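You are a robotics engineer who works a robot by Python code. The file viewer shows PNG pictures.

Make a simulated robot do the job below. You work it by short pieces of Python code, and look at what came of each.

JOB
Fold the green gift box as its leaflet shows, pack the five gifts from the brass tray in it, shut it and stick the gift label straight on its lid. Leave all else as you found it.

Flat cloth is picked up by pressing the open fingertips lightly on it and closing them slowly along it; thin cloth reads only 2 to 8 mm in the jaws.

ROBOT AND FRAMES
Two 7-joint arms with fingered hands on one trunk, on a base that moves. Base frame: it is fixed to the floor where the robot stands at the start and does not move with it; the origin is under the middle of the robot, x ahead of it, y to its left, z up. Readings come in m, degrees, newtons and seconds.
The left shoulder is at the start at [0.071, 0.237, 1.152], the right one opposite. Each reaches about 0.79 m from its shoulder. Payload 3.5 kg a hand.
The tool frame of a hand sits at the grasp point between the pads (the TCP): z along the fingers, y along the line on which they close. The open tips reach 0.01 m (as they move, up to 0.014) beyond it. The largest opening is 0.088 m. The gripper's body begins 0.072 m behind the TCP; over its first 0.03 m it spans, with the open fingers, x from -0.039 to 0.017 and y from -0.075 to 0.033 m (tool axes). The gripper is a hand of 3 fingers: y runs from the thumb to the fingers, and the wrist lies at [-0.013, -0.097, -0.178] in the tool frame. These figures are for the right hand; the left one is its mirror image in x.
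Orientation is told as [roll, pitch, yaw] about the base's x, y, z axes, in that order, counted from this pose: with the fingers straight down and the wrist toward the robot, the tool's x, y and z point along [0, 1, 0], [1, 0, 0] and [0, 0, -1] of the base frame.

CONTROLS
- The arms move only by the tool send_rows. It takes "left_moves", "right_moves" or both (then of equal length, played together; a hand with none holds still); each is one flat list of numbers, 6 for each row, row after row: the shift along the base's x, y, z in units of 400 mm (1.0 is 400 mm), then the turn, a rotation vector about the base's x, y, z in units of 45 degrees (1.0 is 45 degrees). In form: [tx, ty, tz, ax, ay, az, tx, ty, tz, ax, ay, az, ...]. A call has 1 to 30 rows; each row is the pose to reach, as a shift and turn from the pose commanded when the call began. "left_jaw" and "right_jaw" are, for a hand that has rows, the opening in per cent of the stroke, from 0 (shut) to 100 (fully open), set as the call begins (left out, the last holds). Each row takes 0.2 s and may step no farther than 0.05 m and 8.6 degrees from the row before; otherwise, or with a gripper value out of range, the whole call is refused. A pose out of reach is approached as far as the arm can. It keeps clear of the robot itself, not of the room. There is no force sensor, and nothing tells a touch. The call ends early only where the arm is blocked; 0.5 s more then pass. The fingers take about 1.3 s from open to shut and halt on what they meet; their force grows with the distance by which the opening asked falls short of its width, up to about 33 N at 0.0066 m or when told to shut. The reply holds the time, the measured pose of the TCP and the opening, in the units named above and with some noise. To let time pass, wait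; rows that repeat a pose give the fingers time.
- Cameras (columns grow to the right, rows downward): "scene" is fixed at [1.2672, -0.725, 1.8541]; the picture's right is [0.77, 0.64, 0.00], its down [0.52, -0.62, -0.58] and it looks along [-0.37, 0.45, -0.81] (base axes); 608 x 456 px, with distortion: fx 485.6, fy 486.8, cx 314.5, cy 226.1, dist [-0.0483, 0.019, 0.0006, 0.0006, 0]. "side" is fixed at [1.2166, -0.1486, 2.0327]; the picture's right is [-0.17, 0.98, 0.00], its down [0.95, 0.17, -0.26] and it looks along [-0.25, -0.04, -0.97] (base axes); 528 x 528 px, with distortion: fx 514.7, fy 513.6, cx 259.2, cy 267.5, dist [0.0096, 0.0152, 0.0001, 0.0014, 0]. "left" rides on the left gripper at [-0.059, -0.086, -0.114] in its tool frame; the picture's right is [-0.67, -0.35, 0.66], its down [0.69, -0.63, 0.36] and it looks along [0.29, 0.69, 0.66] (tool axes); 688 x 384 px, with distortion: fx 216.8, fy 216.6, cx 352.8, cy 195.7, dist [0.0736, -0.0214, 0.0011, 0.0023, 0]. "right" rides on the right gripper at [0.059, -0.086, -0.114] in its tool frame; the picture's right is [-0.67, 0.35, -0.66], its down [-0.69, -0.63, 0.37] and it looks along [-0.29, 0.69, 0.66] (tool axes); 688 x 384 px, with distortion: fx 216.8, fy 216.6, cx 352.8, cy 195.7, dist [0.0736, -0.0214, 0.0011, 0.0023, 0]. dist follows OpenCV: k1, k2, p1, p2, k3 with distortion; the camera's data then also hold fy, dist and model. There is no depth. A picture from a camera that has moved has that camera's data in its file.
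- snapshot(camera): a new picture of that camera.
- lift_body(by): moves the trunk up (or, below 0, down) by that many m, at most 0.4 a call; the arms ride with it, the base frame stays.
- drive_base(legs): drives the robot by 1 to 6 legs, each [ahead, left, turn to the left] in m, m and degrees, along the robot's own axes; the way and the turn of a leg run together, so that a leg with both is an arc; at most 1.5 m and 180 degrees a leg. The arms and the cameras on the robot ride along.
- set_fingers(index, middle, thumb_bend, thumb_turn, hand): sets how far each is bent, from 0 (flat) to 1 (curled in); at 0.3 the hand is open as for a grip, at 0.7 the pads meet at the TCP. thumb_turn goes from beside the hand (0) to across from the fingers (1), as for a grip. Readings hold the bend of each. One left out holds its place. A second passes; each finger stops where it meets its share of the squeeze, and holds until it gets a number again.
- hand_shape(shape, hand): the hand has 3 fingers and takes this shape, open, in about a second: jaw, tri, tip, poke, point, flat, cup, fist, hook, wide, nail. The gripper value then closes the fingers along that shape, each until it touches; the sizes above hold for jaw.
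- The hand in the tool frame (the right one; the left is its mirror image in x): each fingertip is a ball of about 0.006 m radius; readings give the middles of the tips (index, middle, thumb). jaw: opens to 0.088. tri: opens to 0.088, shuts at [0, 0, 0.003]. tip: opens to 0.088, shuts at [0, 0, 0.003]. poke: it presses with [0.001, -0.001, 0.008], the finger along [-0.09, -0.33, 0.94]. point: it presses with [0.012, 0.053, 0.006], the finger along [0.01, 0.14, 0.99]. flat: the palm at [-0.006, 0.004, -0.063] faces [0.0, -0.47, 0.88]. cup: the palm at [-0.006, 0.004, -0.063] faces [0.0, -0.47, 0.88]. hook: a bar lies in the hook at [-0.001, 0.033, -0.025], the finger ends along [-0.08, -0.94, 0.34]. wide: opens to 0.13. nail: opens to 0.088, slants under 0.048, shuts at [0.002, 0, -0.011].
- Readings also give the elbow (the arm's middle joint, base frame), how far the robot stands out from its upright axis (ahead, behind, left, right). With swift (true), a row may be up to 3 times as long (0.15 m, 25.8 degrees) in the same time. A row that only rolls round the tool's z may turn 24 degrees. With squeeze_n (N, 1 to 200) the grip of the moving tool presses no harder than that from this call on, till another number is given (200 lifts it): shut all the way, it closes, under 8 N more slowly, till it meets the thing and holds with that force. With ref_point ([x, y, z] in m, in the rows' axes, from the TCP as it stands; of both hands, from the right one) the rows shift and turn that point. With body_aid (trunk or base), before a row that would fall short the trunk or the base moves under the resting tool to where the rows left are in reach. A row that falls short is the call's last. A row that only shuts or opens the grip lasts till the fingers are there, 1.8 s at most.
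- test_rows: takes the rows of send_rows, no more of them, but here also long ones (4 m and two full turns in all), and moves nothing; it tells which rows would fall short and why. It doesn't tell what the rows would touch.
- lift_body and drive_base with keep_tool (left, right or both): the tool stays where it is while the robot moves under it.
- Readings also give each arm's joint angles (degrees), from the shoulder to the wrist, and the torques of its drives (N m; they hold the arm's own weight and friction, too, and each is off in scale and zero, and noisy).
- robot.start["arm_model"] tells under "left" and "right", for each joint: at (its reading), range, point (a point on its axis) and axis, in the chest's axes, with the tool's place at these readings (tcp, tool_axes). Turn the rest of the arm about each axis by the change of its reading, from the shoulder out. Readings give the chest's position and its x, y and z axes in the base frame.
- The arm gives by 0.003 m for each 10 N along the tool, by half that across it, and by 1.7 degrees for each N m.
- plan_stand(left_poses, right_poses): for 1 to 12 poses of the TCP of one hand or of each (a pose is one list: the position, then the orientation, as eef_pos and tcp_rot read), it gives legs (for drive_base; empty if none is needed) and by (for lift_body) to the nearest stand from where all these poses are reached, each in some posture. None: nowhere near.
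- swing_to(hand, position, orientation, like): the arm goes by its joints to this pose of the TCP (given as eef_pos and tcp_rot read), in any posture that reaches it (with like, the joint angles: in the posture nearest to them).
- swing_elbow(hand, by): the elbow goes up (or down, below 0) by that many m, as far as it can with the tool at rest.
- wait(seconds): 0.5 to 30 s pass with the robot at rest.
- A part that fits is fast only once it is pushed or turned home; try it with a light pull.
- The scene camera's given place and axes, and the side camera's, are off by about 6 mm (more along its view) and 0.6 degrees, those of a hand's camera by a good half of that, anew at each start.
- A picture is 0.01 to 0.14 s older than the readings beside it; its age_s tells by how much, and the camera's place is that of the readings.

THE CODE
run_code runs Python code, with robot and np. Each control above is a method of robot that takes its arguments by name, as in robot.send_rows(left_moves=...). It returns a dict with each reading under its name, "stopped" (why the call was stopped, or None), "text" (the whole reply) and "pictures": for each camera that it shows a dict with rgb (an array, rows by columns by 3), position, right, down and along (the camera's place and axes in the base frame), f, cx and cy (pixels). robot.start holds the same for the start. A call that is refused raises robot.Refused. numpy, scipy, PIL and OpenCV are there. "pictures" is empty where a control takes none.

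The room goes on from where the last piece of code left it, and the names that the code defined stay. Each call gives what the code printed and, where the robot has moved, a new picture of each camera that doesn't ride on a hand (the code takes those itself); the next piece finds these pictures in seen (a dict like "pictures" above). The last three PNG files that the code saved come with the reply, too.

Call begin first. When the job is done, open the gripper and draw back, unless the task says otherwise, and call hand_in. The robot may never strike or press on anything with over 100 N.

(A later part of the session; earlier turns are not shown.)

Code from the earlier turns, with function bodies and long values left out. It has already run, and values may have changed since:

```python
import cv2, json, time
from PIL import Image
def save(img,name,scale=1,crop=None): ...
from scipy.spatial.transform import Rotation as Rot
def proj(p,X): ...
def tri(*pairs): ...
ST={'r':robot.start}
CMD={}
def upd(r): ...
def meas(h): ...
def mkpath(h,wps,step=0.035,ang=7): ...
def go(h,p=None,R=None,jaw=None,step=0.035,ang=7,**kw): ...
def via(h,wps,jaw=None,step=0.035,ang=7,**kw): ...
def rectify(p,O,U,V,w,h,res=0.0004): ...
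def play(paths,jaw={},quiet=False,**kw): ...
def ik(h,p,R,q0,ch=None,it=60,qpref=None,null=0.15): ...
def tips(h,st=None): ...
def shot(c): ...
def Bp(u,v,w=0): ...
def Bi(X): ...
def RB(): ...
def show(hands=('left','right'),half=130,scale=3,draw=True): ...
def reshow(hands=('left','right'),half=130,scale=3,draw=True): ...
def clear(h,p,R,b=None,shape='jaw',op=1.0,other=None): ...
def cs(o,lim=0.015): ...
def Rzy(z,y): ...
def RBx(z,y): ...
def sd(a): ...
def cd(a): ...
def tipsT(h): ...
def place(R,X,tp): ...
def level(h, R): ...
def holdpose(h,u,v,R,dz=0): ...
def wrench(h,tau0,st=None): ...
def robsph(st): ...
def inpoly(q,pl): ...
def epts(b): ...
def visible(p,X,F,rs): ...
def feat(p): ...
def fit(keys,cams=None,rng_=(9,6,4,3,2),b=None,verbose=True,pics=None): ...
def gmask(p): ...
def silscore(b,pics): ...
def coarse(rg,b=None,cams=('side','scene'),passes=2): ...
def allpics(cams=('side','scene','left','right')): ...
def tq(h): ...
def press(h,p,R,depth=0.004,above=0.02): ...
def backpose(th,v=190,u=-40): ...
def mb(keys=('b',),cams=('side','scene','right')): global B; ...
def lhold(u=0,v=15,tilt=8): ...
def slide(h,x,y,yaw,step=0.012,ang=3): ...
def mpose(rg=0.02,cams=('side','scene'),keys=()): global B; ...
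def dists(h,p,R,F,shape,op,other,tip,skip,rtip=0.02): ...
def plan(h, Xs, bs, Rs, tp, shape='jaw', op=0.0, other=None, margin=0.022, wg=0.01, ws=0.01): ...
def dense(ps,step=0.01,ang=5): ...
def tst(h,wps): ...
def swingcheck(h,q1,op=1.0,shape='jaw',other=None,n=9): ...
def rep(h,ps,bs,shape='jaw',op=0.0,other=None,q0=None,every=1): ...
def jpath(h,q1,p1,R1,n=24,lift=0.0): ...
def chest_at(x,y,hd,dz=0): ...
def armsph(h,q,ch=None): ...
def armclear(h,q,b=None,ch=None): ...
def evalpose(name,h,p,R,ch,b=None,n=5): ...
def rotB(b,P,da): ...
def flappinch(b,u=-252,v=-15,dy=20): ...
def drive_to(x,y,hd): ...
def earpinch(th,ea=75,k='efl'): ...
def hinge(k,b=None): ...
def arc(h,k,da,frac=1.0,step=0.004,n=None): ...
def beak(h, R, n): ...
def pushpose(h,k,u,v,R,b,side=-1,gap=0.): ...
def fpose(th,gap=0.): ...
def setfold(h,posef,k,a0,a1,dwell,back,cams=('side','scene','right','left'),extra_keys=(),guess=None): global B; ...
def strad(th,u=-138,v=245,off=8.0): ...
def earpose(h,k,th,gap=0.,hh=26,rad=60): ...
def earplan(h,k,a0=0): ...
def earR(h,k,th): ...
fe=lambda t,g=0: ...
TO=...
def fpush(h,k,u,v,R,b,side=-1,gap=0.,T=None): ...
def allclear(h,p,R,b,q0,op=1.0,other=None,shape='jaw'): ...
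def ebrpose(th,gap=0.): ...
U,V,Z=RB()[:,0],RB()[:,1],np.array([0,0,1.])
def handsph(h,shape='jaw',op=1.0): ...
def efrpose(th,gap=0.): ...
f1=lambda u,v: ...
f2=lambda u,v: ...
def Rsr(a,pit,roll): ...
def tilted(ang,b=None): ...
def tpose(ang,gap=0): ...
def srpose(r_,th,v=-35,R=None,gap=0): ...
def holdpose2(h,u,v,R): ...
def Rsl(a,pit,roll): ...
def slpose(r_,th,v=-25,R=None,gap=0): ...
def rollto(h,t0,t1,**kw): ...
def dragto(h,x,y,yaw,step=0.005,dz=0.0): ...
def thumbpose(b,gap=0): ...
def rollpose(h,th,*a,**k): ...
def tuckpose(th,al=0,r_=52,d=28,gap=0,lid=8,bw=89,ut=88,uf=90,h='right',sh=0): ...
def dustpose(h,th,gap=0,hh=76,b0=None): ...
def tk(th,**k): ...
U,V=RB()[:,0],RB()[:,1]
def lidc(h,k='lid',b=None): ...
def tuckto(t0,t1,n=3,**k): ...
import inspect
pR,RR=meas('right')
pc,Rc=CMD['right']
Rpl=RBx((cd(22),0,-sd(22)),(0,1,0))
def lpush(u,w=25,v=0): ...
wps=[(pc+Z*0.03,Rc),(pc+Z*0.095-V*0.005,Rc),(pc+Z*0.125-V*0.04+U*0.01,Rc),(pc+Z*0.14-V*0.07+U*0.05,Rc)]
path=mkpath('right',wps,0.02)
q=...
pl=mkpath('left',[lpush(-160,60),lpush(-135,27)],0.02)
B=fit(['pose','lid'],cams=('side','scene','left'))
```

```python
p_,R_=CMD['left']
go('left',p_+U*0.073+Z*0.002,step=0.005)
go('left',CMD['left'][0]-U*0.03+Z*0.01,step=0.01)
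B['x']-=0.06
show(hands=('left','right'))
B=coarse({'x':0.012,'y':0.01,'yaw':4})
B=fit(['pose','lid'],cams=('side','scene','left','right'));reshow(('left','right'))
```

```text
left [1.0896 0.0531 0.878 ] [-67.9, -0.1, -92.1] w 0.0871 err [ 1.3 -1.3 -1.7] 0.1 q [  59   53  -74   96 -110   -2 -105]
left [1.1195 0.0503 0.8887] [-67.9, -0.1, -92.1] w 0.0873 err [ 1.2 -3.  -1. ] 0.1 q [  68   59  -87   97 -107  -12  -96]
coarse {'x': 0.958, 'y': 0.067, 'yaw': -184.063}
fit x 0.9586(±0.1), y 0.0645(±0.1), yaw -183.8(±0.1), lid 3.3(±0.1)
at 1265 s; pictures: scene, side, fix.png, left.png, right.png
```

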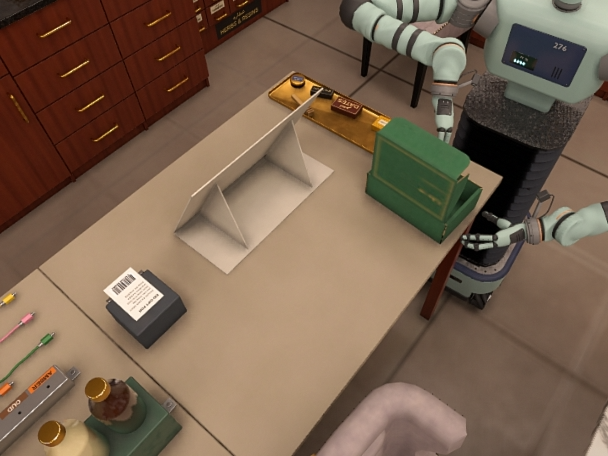

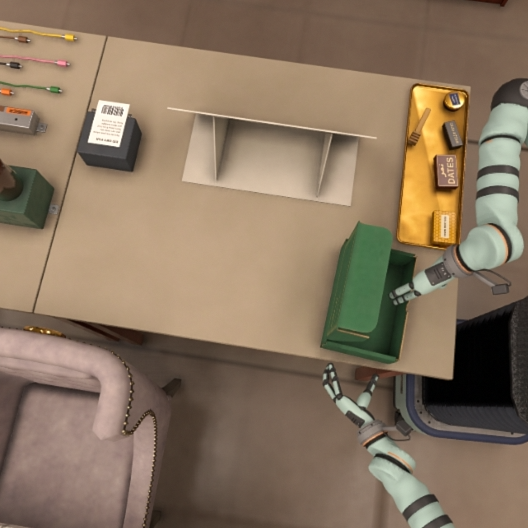

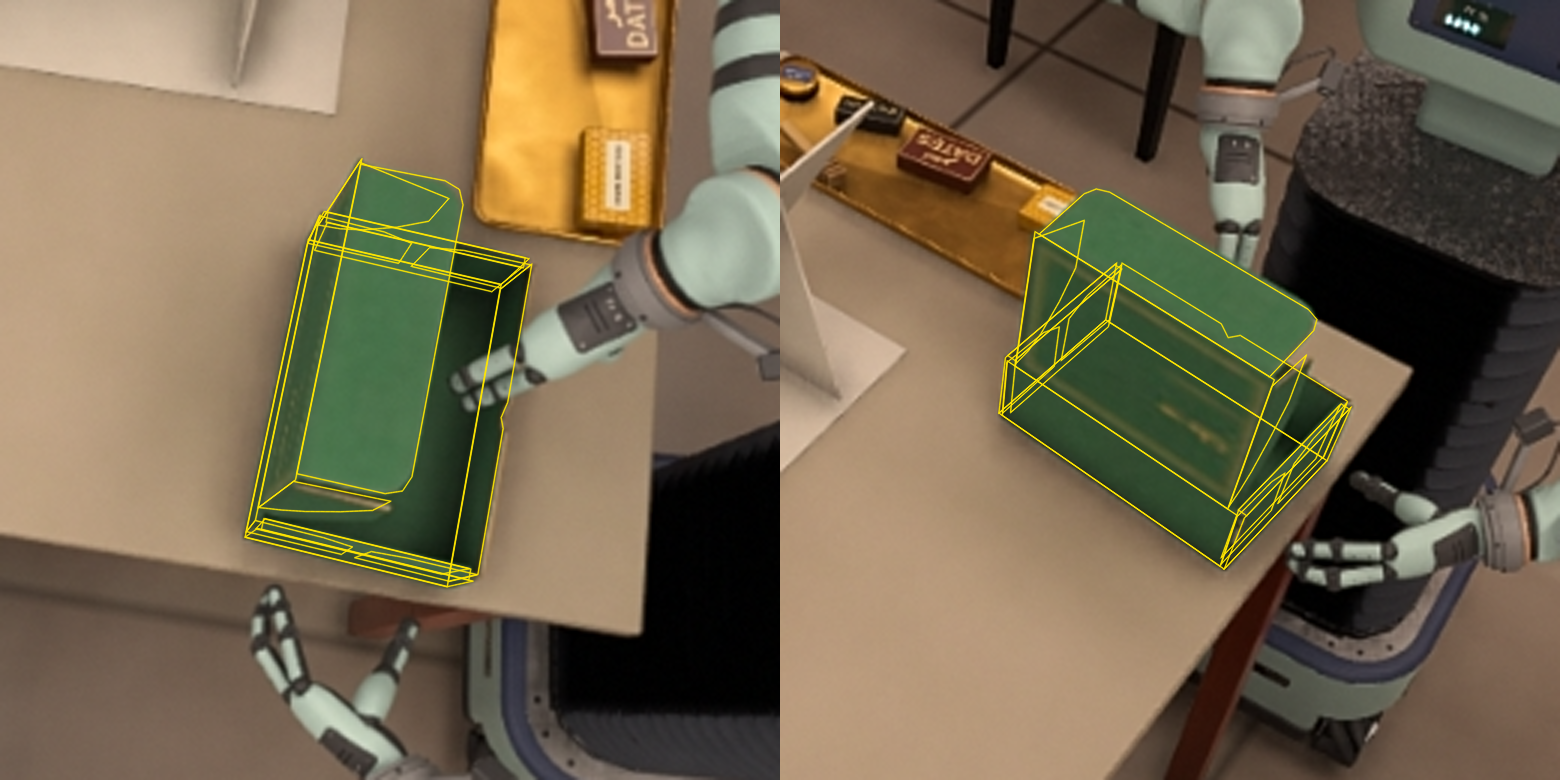

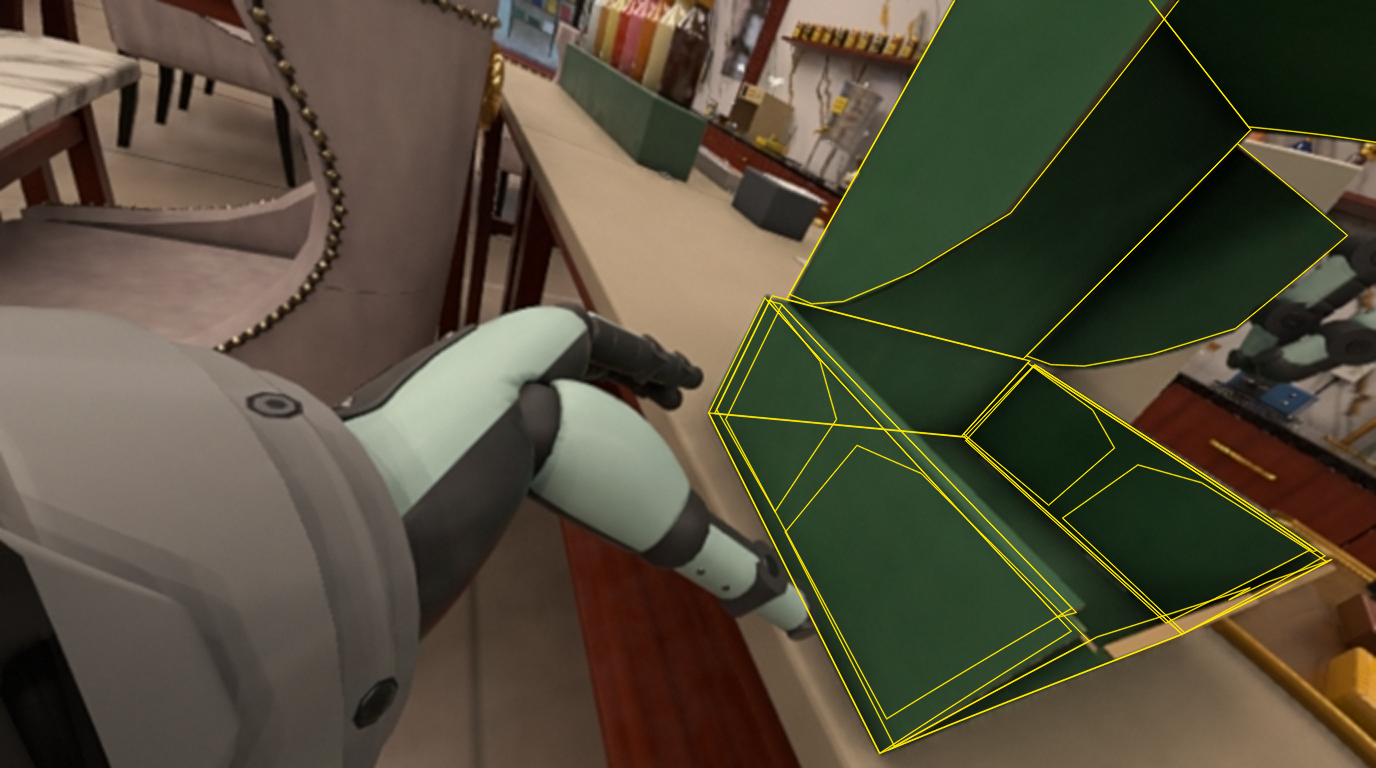

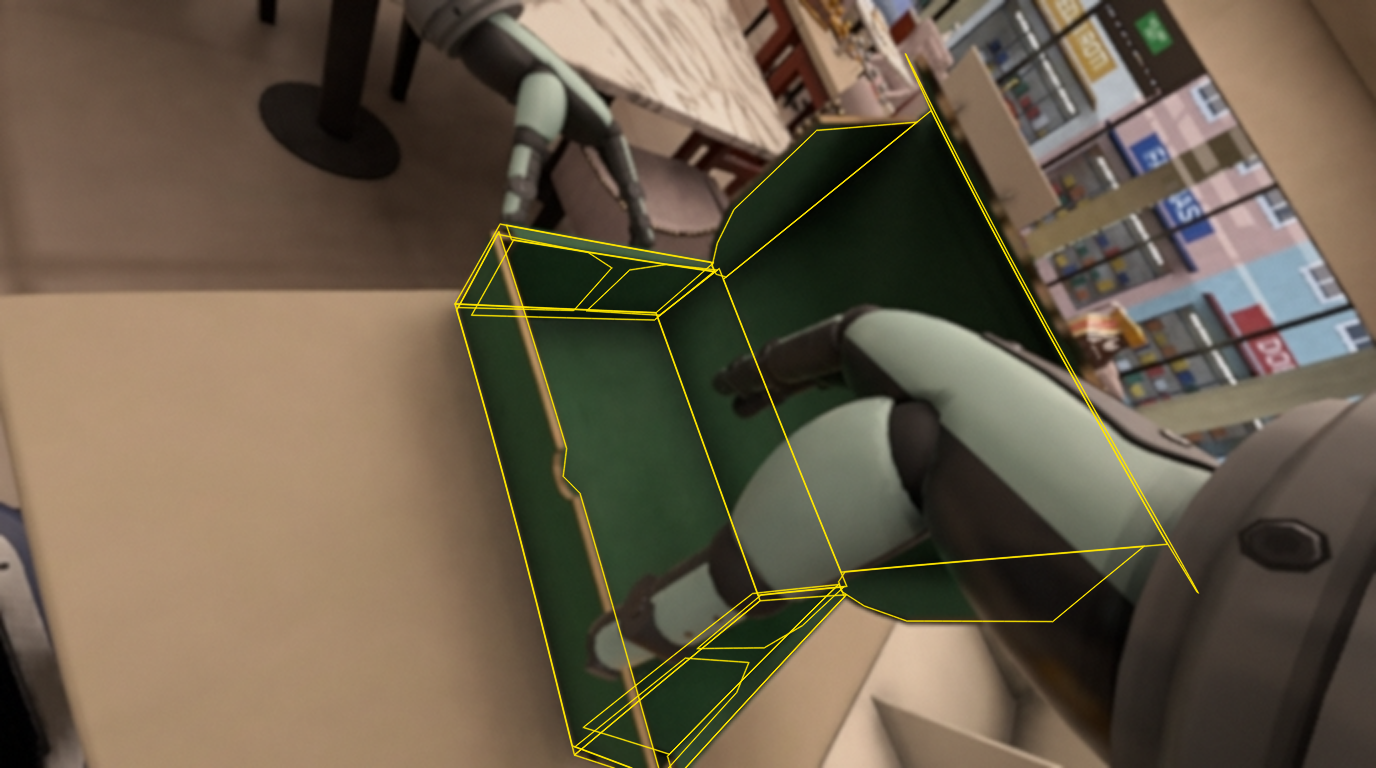

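```python
via('left',[(CMD['left'][0]-U*0.04+Z*0.03,None),([1.22,0.10,1.02],None)])
go('right',CMD['right'][0]+Z*0.02)
print(ST['r']['text'][-900:])
```

```text
left [1.2196 0.0976 1.0186] [-67.9, -0.1, -92.0] w 0.0873 err [-0.4 -2.4 -1.4] 0.2 q [  95   86 -110  114 -126  -22  -60]
right [0.9421 0.1416 1.0107] [-0.2, -0.9, -58.2] w 0.0829 err [-2.  -0.9  4.5] 0.4 q [ 83  68 -62 135  88 -86  88]
les: [95.2, 86.4, -109.5, 114.4, -125.6, -22.2, -60.2]
left_joint torques: [10.87, 2.19, 3.68, 0.19, 0.01, -0.04, 0.0]
left_elbow: [1.5241, 0.3973, 1.2273]
right_eef_pos: [0.9421, 0.1416, 1.0107]
right_tcp_rot: [-0.2, -0.9, -58.2]
right_width: 0.0829
right_shape: jaw
right_bend: [0.3, 0.3, 0.34, 0.97]
right_fingertips: [[0.0059, 0.0489, 0.0025], [-0.009, 0.0495, 0.0028], [0.0004, -0.0498, 0.0005]]
right_joint angles: [83.2, 68.2, -62.4, 135.3, 87.9, -85.7, 88.4]
right_joint torques: [8.37, 2.46, 5.23, -1.72, -0.22, 0.12, 0.03]
right_elbow: [0.5907, 0.2496, 1.1826]
right joints allow a turn about the tool's z of: [110.0, -120.0]
trunk travel left (down, up): [-0.225, 0.23]
robot x, y, heading: [1.0151, 0.5744, -85.1]
stands out: [0.56, 0.256, 0.571, 0.508]
chest position: [1.0167, 0.5585, 1.1489]
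chest axes: [[0.0829, -0.9865, -0.1415], [0.9965, 0.0839, -0.0006], [0.0125, -0.141, 0.9899]]
at 1268 s; pictures: scene, side
```

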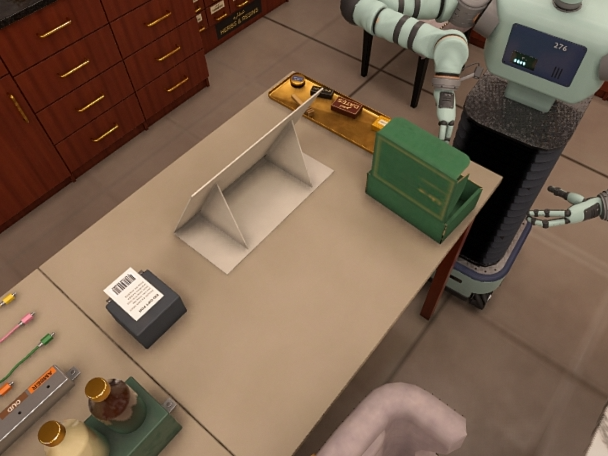

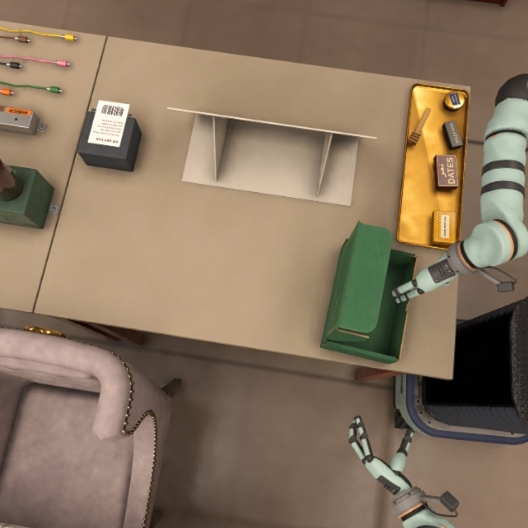

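```python
drive_to(0.90,0.74,-90)
print(meas('right')[0],meas('left')[0])
G={}
def Rdown(yaw,tilt=0,roll=0):
    # fingers down; yaw = heading of thumb->fingers direction in base frame; tilt>0: fingers point forward along that heading
    y=np.array([cd(yaw),sd(yaw),0]);z=-Z*cd(tilt)+y*sd(tilt);R=Rzy(z,y)
    return Rot.from_rotvec(np.radians(roll)*R[:,1]).as_matrix()@R
Rv=Rdown(-90)
vp=[(np.array([0.66,0.28,1.00]),Rv),(np.array([0.50,0.28,0.99]),Rv),(np.array([0.36,0.28,0.99]),Rv)]
rep('right',mkpath('right',vp,0.05),None,op=1.0,every=2)
G['p']=[]
for p,R in vp:
    go('right',p,R,jaw=100);upd(robot.wait(seconds=0.5));G['p'].append(shot('right'))
for i,pc_ in enumerate(G['p']): save(pc_['rgb'],'g%d.png'%i,2)
```

```text
[0.9016, 0.7429, -90.4] None 
[0.791  0.3158 1.0099] [1.0644 0.2476 1.0177]
0 z [-0.    0.01 -1.  ] y [-0.4   0.91  0.01] [ 80  73 -61 135  87 -86  90]  elb [0.44 0.47 1.18] {} {}
2 z [ 0.  0. -1.] y [-0.18  0.98  0.  ] [ 74  81 -58 134  87 -87  94]  elb [0.41 0.51 1.18] {} {}
4 z [ 0.  0. -1.] y [-0.07  1.    0.  ] [ 65  91 -52 130  86 -79  87]  elb [0.39 0.56 1.19] {} {}
6 z [ 0.  0. -1.] y [-0.07  1.    0.  ] [ 53 103 -47 124  88 -61  67]  elb [0.38 0.62 1.22] {} {}
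8 z [ 0.  0. -1.] y [-0.07  1.    0.  ] [ 44 111 -47 113  99 -45  41]  elb [0.38 0.65 1.25] {} {}
10 z [ 0.  0. -1.] y [-0.07  1.    0.  ] [ 41 112 -50  96 122 -40   9]  elb [0.38 0.65 1.25] {} {}
right [0.6594 0.2809 1.0007] [0.2, 0.1, -90.0] w 0.0829 err [-0.6  0.9  0.7] 0.2 q [ 76  86 -62 132  86 -85  96]
right [0.4971 0.2812 0.9918] [0.2, -0.1, -89.9] w 0.0829 err [-2.9  1.2  1.8] 0.2 q [ 62 108 -62 120  91 -51  56]
right [0.3585 0.2792 0.9894] [0.3, -0.1, -89.9] w 0.0829 err [-1.5 -0.8 -0.6] 0.3 q [ 57 112 -67  97 121 -41   9]
at 1276 s; pictures: scene, side, g0.png, g1.png, g2.png
```

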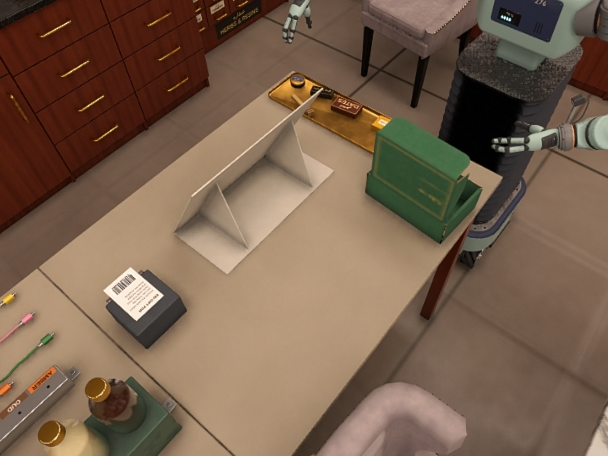

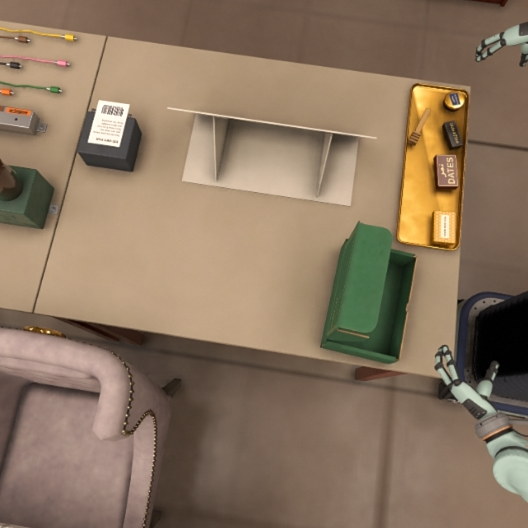

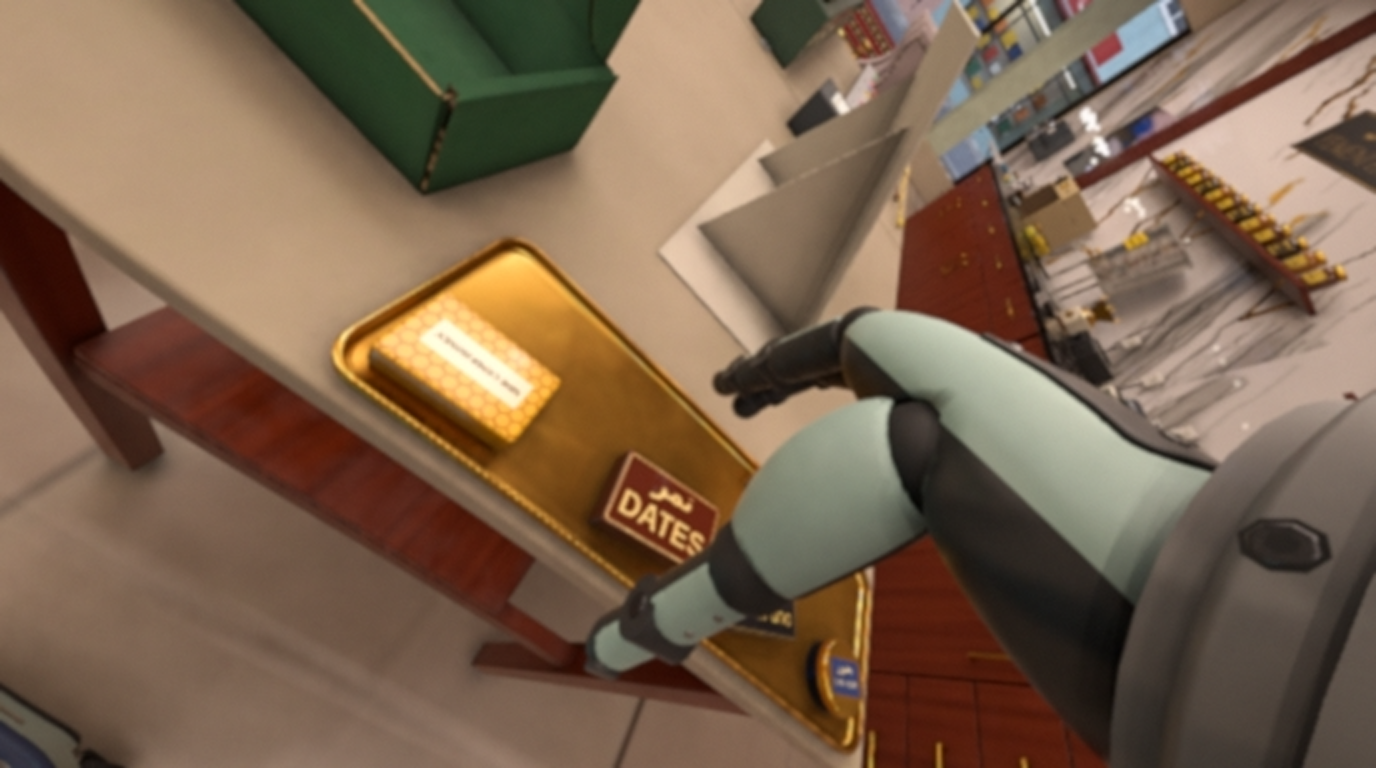

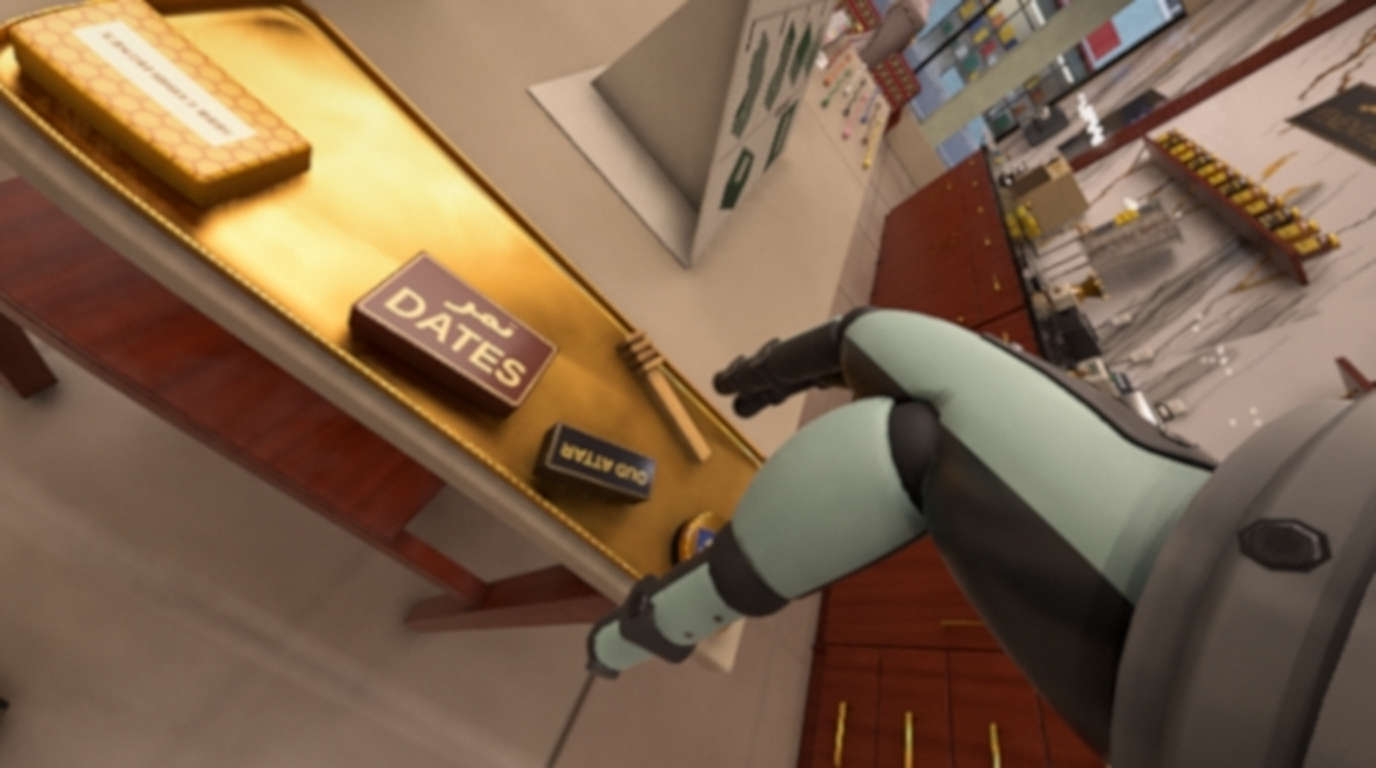

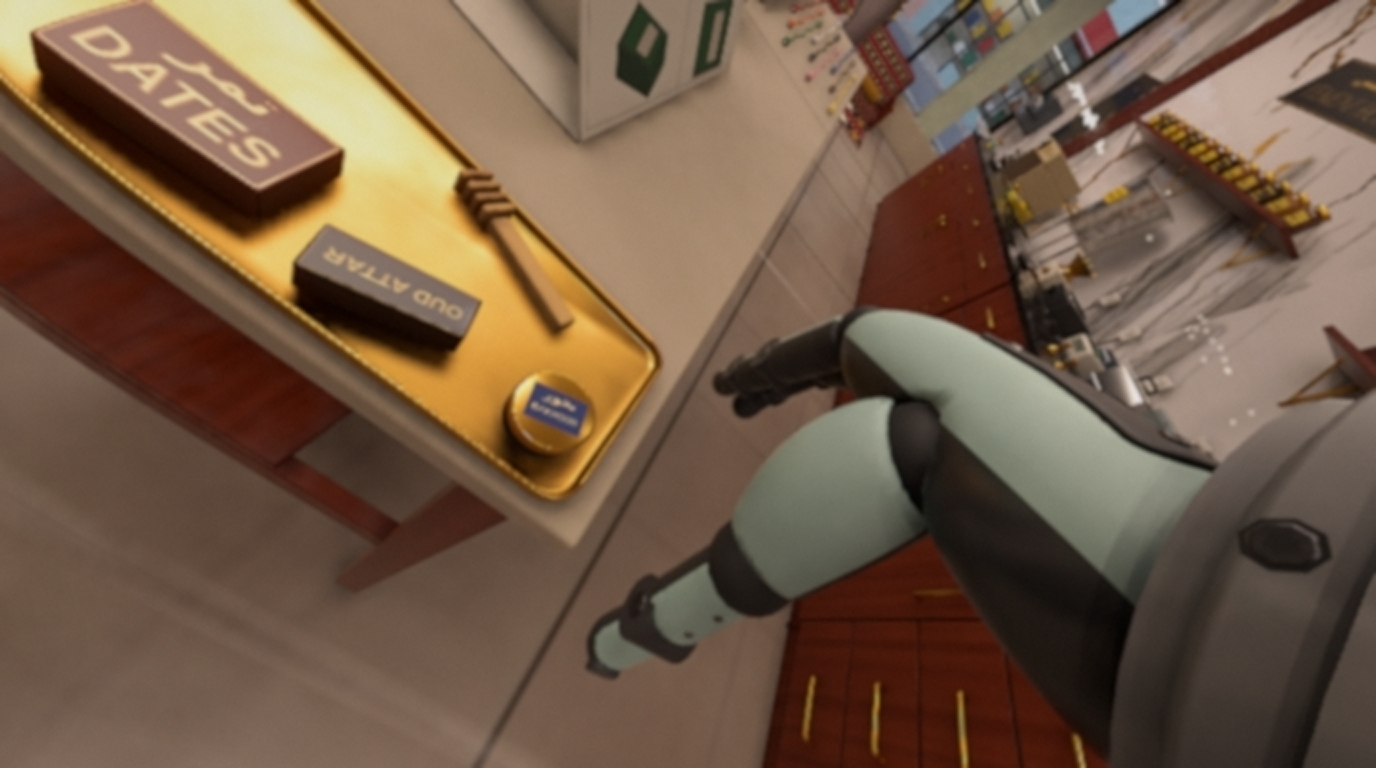

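```python
g0,g1,g2=G['p'];PS=seen['side'] if 'side' in seen else shot('side')
PS=shot('side');PC=shot('scene')
def T2(*a):
    X,e=tri(*[(p,(u/2-0.25,v/2-0.25)) for p,(u,v) in a]);return np.round(X,4),round(e*1000,1)
print('honey',T2((g0,(561,378)),(g1,(312,148))),T2((g0,(507,443)),(g1,(200,187))),T2((g0,(372,348)),(g1,(10,30))))
print('dates',T2((g1,(557,348)),(g2,(344,151))),T2((g1,(515,408)),(g2,(260,192))),T2((g1,(354,306)),(g2,(33,33)),(g0,(600,515))),T2((g1,(422,251)),(g0,(631,452))))
print('oud',[T2((g1,a),(g2,b)) for a,b in zip([(556,423),(657,461),(648,498),(541,459)],[(326,223),(482,300),(462,341),(294,261)])])
print('tin',T2((g2,(555,409)),(g0,(845,677))))
print('dip',T2((g2,(467,177)),(g1,(630,335))),T2((g2,(566,322)),(g1,(705,457))))
ims=[rectify(p,(0.82,0.10,z),(-1,0,0),(0,1,0),0.48,0.19,0.0004) for p,z in ((PS,0.878),(g1,0.878),(g2,0.878))]
save(np.vstack(ims),'r.png',1)
save(PS['rgb'],'s.png',7,(390,75,475,255))
```

```text
honey (array([0.7057, 0.1954, 0.8721]), np.float64(1.0)) (array([0.7021, 0.2478, 0.8705]), np.float64(0.3)) (array([0.7775, 0.254 , 0.8751]), np.float64(0.7))
dates (array([0.56  , 0.1889, 0.8762]), np.float64(0.2)) (array([0.5523, 0.2364, 0.8764]), np.float64(0.4)) (array([0.6347, 0.2481, 0.8747]), np.float64(1.1)) (array([0.641 , 0.2028, 0.8767]), np.float64(0.7))
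oud [(array([0.531 , 0.2281, 0.8779]), np.float64(0.5)), (array([0.4672, 0.2038, 0.8807]), np.float64(0.1)), (array([0.4577, 0.2256, 0.8744]), np.float64(1.1)), (array([0.5237, 0.2485, 0.8729]), np.float64(0.4))]
tin (array([0.3993, 0.2229, 0.8768]), np.float64(0.0))
dip (array([0.5319, 0.1338, 0.8711]), np.float64(1.7)) (array([0.4307, 0.1642, 0.8693]), np.float64(0.1))
at 1276 s; pictures: r.png, s.png
```

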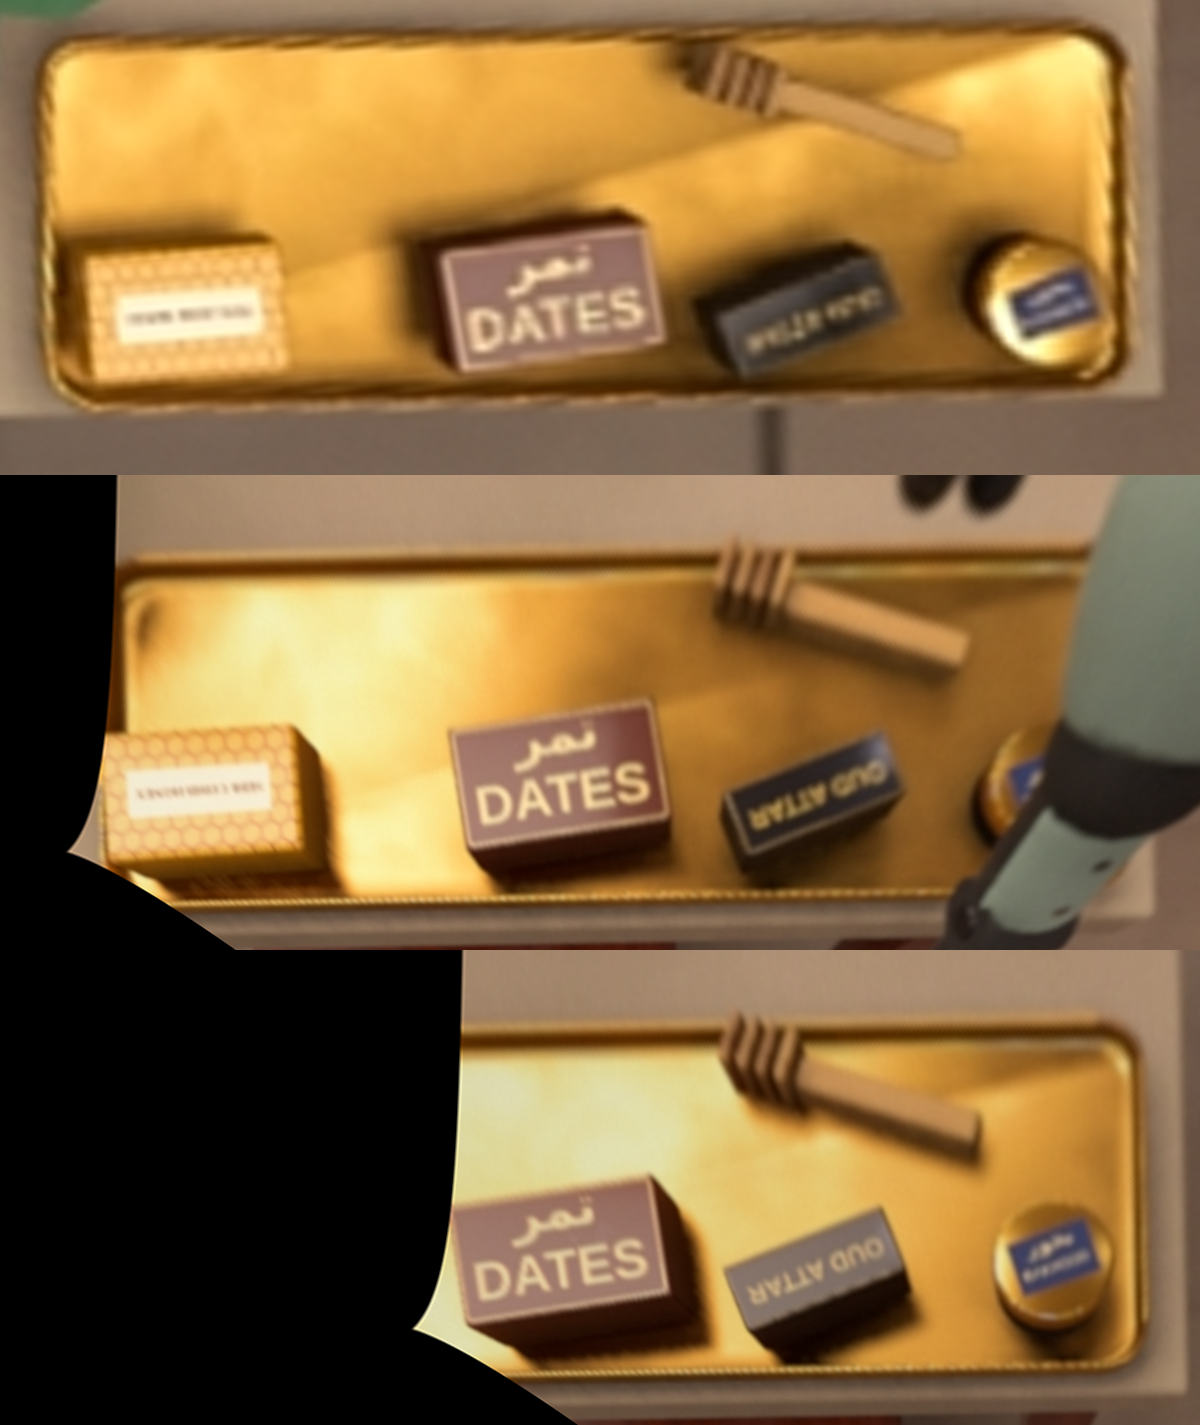

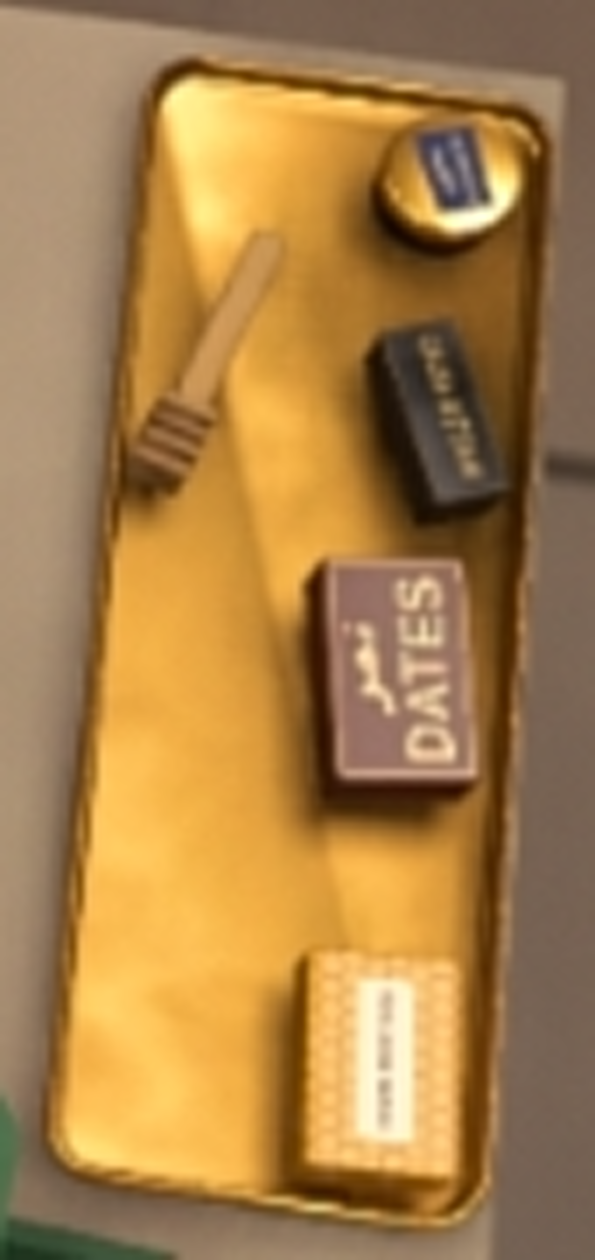

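```python
ZT=0.853
GF=dict(honey=dict(c=[0.7415,0.2245],a=3.5,L=0.076,W=0.0525,H=0.0195),dates=dict(c=[0.597,0.219],a=9,L=0.0825,W=0.047,H=0.023),
        oud=dict(c=[0.495,0.2265],a=20,L=0.069,W=0.024,H=0.024),tin=dict(c=[0.399,0.223],a=0,L=0.046,W=0.046,H=0.024),dip=dict(c=[0.4815,0.149],a=-16.7,L=0.105,W=0.022,H=0.02))
def gcorn(g,z0=None):
    z0=g.get('z',ZT) if z0 is None else z0
    e=np.array([cd(g['a']),sd(g['a']),0]);n=np.cross(Z,e);c=np.array([*g['c'],z0])
    return np.array([c+e*sx*g['L']/2+n*sy*g['W']/2+Z*h for h in (g['H'],0) for sx,sy in ((1,1),(1,-1),(-1,-1),(-1,1))])
def govl(p,names,scale=2,crop=None,name=None):
    im=p['rgb'];x0=y0=0
    if crop: x0,y0,x1,y1=crop;im=im[y0:y1,x0:x1]
    im=cv2.resize(im,None,fx=scale,fy=scale,interpolation=cv2.INTER_CUBIC).copy()
    def ln(A,Bq,col):
        X=A+np.linspace(0,1,8)[:,None]*(Bq-A)
        if ((X-p['position'])@p['along']).min()<0.02: return
        uv=(proj(p,X)-[x0,y0]+0.5)*scale-0.5;cv2.polylines(im,[np.round(uv*16).astype(np.int32)],False,col,1,cv2.LINE_AA,4)
    for k in names:
        g=GF[k];C=gcorn(g)
        if k=='tin':
            for h in (0,g['H']):
                P=[np.array([g['c'][0]+cd(t)*g['L']/2,g['c'][1]+sd(t)*g['L']/2,g.get('z',ZT)+h]) for t in range(0,361,20)]
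                for a,b in zip(P[:-1],P[1:]): ln(a,b,(0,255,255) if h else (0,120,255))
        else:
            for i in range(4): ln(C[i],C[(i+1)%4],(0,255,255));ln(C[i],C[i+4],(0,120,255));ln(C[i+4],C[(i+1)%4+4],(0,120,255))
    if name: Image.fromarray(im).save(name)
    return im
def goc(h,p,R=None,jaw=None,step=0.03,n=1,**kw):
    p=np.array(p,float);r=go(h,p+OFF[h],R,jaw,step,quiet=True,**kw)
    for i in range(n):
        e=p-meas(h)[0]
        if np.linalg.norm(e)<0.0009 or np.linalg.norm(e)>0.012: break
        OFF[h]=OFF[h]+e*0.8;r=go(h,p+OFF[h],None,None,step,quiet=True)
    print(h,'at',meas(h)[0],'e',np.round((meas(h)[0]-p)*1000,1),'w',ST['r'][h+'_width'],'q',np.round(ST['r'][h+'_joint angles']).astype(int));return r
OFF={'left':np.zeros(3),'right':np.zeros(3)}
g=GF['honey'];Rg=Rdown(g['a']-90)
go('right',[0.66,0.25,0.97],Rg,jaw=72)
goc('right',[g['c'][0],g['c'][1]-0.003,0.90],Rg)
P1=shot('right');govl(P1,['honey','dates'],3,(150,50,500,384),'a.png');print(tips('right'))
```

```text
right [0.6601 0.2503 0.972 ] [0.0, 0.1, -86.6] w 0.0646 err [0.1 0.3 2. ] 0.1 q [ 73  81 -64 125  80 -78  89]
right at [0.7405 0.2202 0.899 ] e [-1.  -1.3 -1. ] w 0.0646 q [ 71  60 -69 115  68 -84  99]
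[[0.7471 0.1826 0.8951]
 [0.734  0.1835 0.8963]
 [0.7378 0.2582 0.8963]]
at 1280 s; pictures: scene, side, a.png
```

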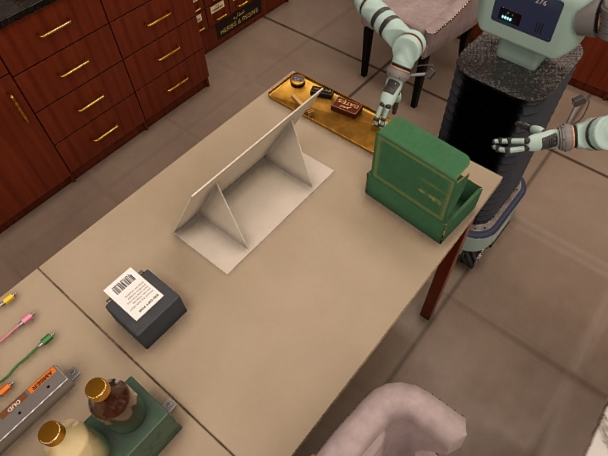

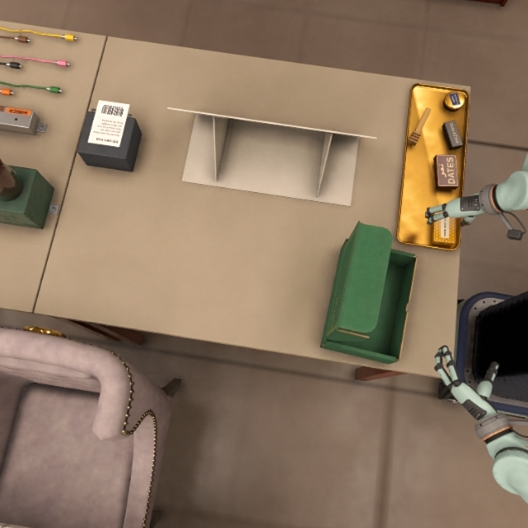

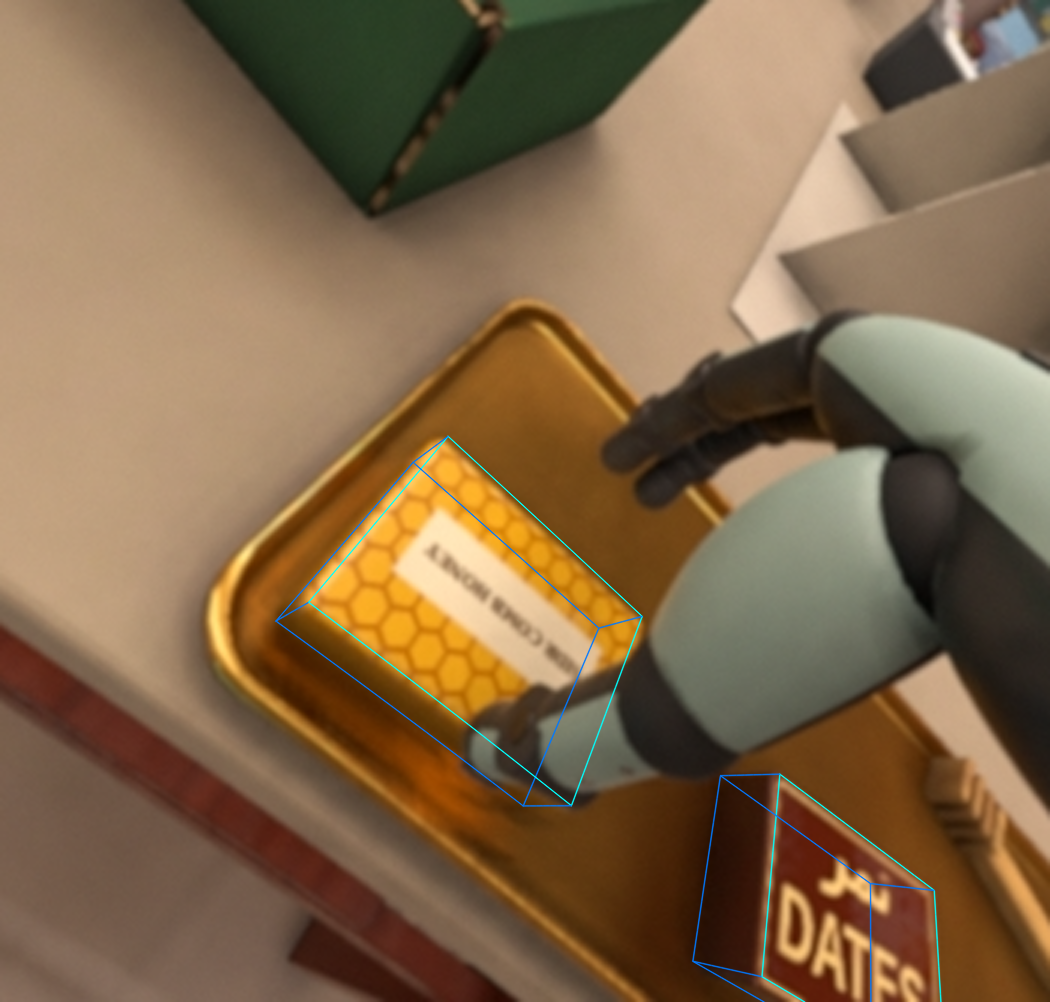

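```python
def boxyaw(): return np.degrees(np.arctan2(*RB()[1::-1,1]))
def placepath(u,v,w,R,v0=-15):
    v0=min(v,v0) if v>v0 else v
    return [(Bp(u,-60,112),R),(Bp(u,v0,108),R),(Bp(u,v0+(v-v0)*0.6,60),R),(Bp(u,v,35),R),(Bp(u,v,w),R)]
Rp=Rdown(boxyaw());print(boxyaw())
def chk(h,path,op,q=None,every=1,lim=0.02):
    q=np.array(ST['r'][h+'_joint angles']) if q is None else q
    for i,(p,R) in enumerate(path):
        q,e,_=ik(h,p,R,q,None,it=25,null=0.02)
        if i%every==0 or i==len(path)-1: print(np.round(Bi(p)).astype(int),cs(clear(h,p,R,B,'jaw',op),lim),cs(armclear(h,q,B),0.04),np.round(q).astype(int),'e%.3f'%e if e>0.001 else '')
pp=placepath(-52,22,14,Rp)
chk('right',mkpath('right',[([0.7415,0.2215,0.965],Rg)]+pp,0.04),0.7)
goc('right',[0.7415,0.2225,0.873],Rg,step=0.008);print(tips('right'))
goc('right',[0.7415,0.219,0.867],Rg,step=0.003);print(tips('right'))
P1=shot('right');govl(P1,['honey'],3,(150,50,500,384),'a.png')
```

```text
-93.81328963475605
[ 227 -142   80] {} {} [ 73  62 -66 116  73 -87  98] 
[ 227 -142  112] {} {} [ 76  63 -63 117  79 -91  98] 
[ 192 -132  112] {} {} [ 78  56 -64 113  80 -95 101] 
[ 157 -122  112] {} {} [ 81  49 -65 107  80 -98 104] 
[ 122 -111  112] {} {} [  83   42  -65  101   79 -100  106] 
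[  88 -101  112] {} {} [  85   35  -65   93   79 -102  106] 
[ 53 -91 112] {} {} [  86   27  -65   85   77 -102  105] 
[ 18 -81 112] {} {} [  88   20  -64   75   75 -101  103] 
[-17 -70 112] {} {} [ 90  12 -62  63  72 -99 100] 
[-52 -60 112] {} {} [ 94   2 -59  46  68 -94  94] 
[-52 -38 110] {} {} [ 96  -2 -56  33  65 -86  85] 
[-52 -15 108] {} {} [100  -7 -54  18  62 -77  75] e0.010
[-52  -4  84] {} {} [101 -12 -55   5  61 -67  68] e0.023
[-52   7  60] {} {} [ 94  -6 -60  20  59 -71  76] e0.037
[-52  22  35] {'b': 9, 'lid': 11} {} [ 95 -12 -62   5  59 -60  68] e0.055
[-52  22  14] {'base': 4, 'b': 9, 'lid': 16, 'table': 7} {} [ 90  -6 -67  20  58 -64  77] e0.060
right at [0.7416 0.2225 0.8728] e [ 0.1  0.  -0.2] w 0.0646 q [ 68  59 -70 114  63 -82  99]
[[0.7482 0.1849 0.8689]
 [0.7351 0.1858 0.8701]
 [0.7389 0.2605 0.8701]]
right at [0.741  0.2185 0.8663] e [-0.5 -0.5 -0.7] w 0.0651 q [ 68  58 -70 113  62 -81  98]
[[0.7476 0.1809 0.8624]
 [0.7345 0.1818 0.8636]
 [0.7385 0.2565 0.8633]]
at 1282 s; pictures: scene, side, a.png
```

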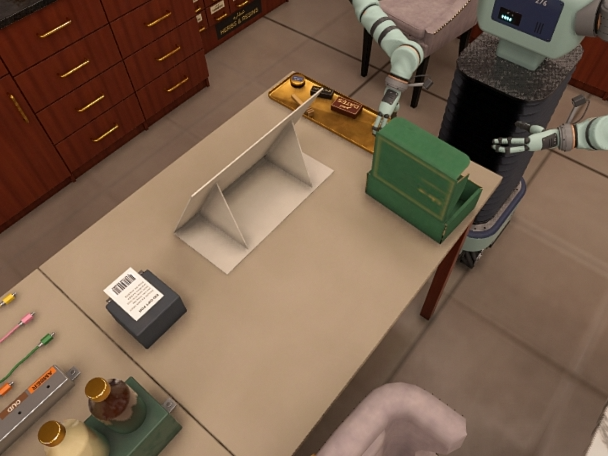

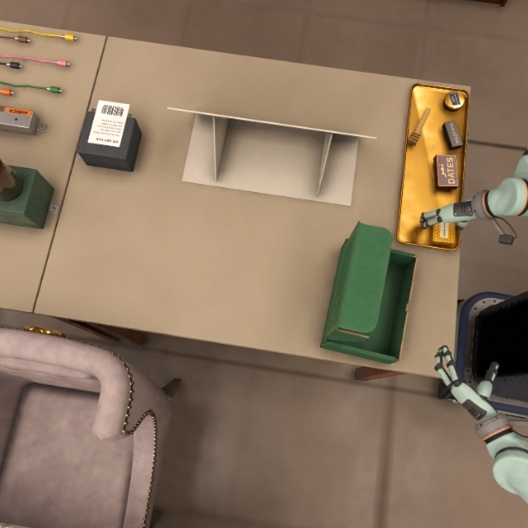

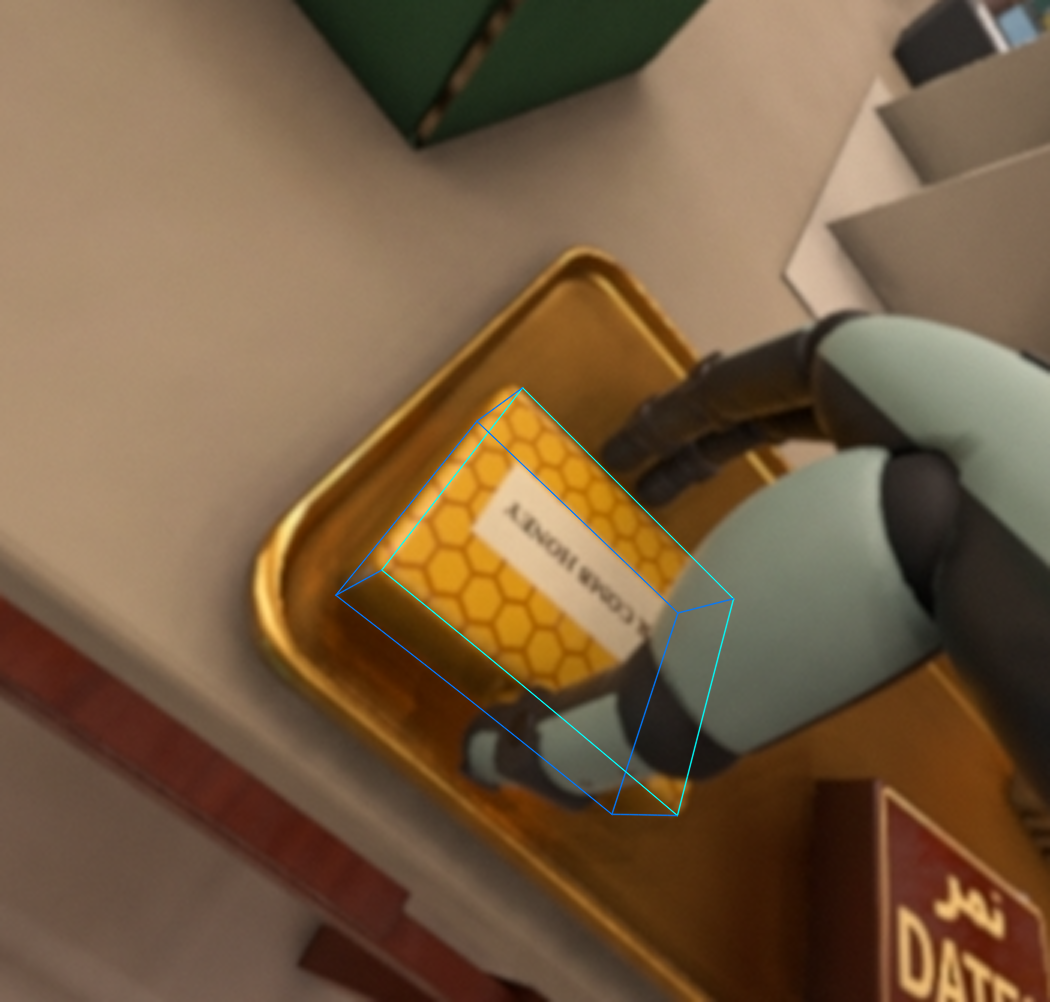

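```python
go('right',None,None,jaw=0,squeeze_n=10)
print(tips('right'))
tau_a=np.array(ST['r']['right_joint torques'])
go('right',CMD['right'][0]+Z*0.02,step=0.006)
P1=shot('right');save(P1['rgb'],'a.png',2)
go('right',CMD['right'][0]+Z*0.085,step=0.015)
P1=shot('right');save(P1['rgb'],'b.png',2)
```

```text
right [0.7417 0.2185 0.8665] [0.1, 0.0, -86.5] w 0.0486 err [ 0.4  0.3 -0.5] 0.1 q [ 68  58 -70 113  62 -81  98]
[[0.7488 0.191  0.8626]
 [0.7348 0.19   0.8624]
 [0.7395 0.2515 0.8638]]
right [0.7412 0.2184 0.8881] [0.1, 0.0, -86.5] w 0.0464 err [-0.1  0.2  1.1] 0.1 q [ 70  59 -69 114  66 -83  98]
right [0.7407 0.2187 0.9736] [0.1, 0.0, -86.5] w 0.0464 err [-0.6  0.5  1.6] 0.1 q [ 80  64 -67 118  81 -89  98]
at 1286 s; pictures: scene, side, a.png, b.png
```

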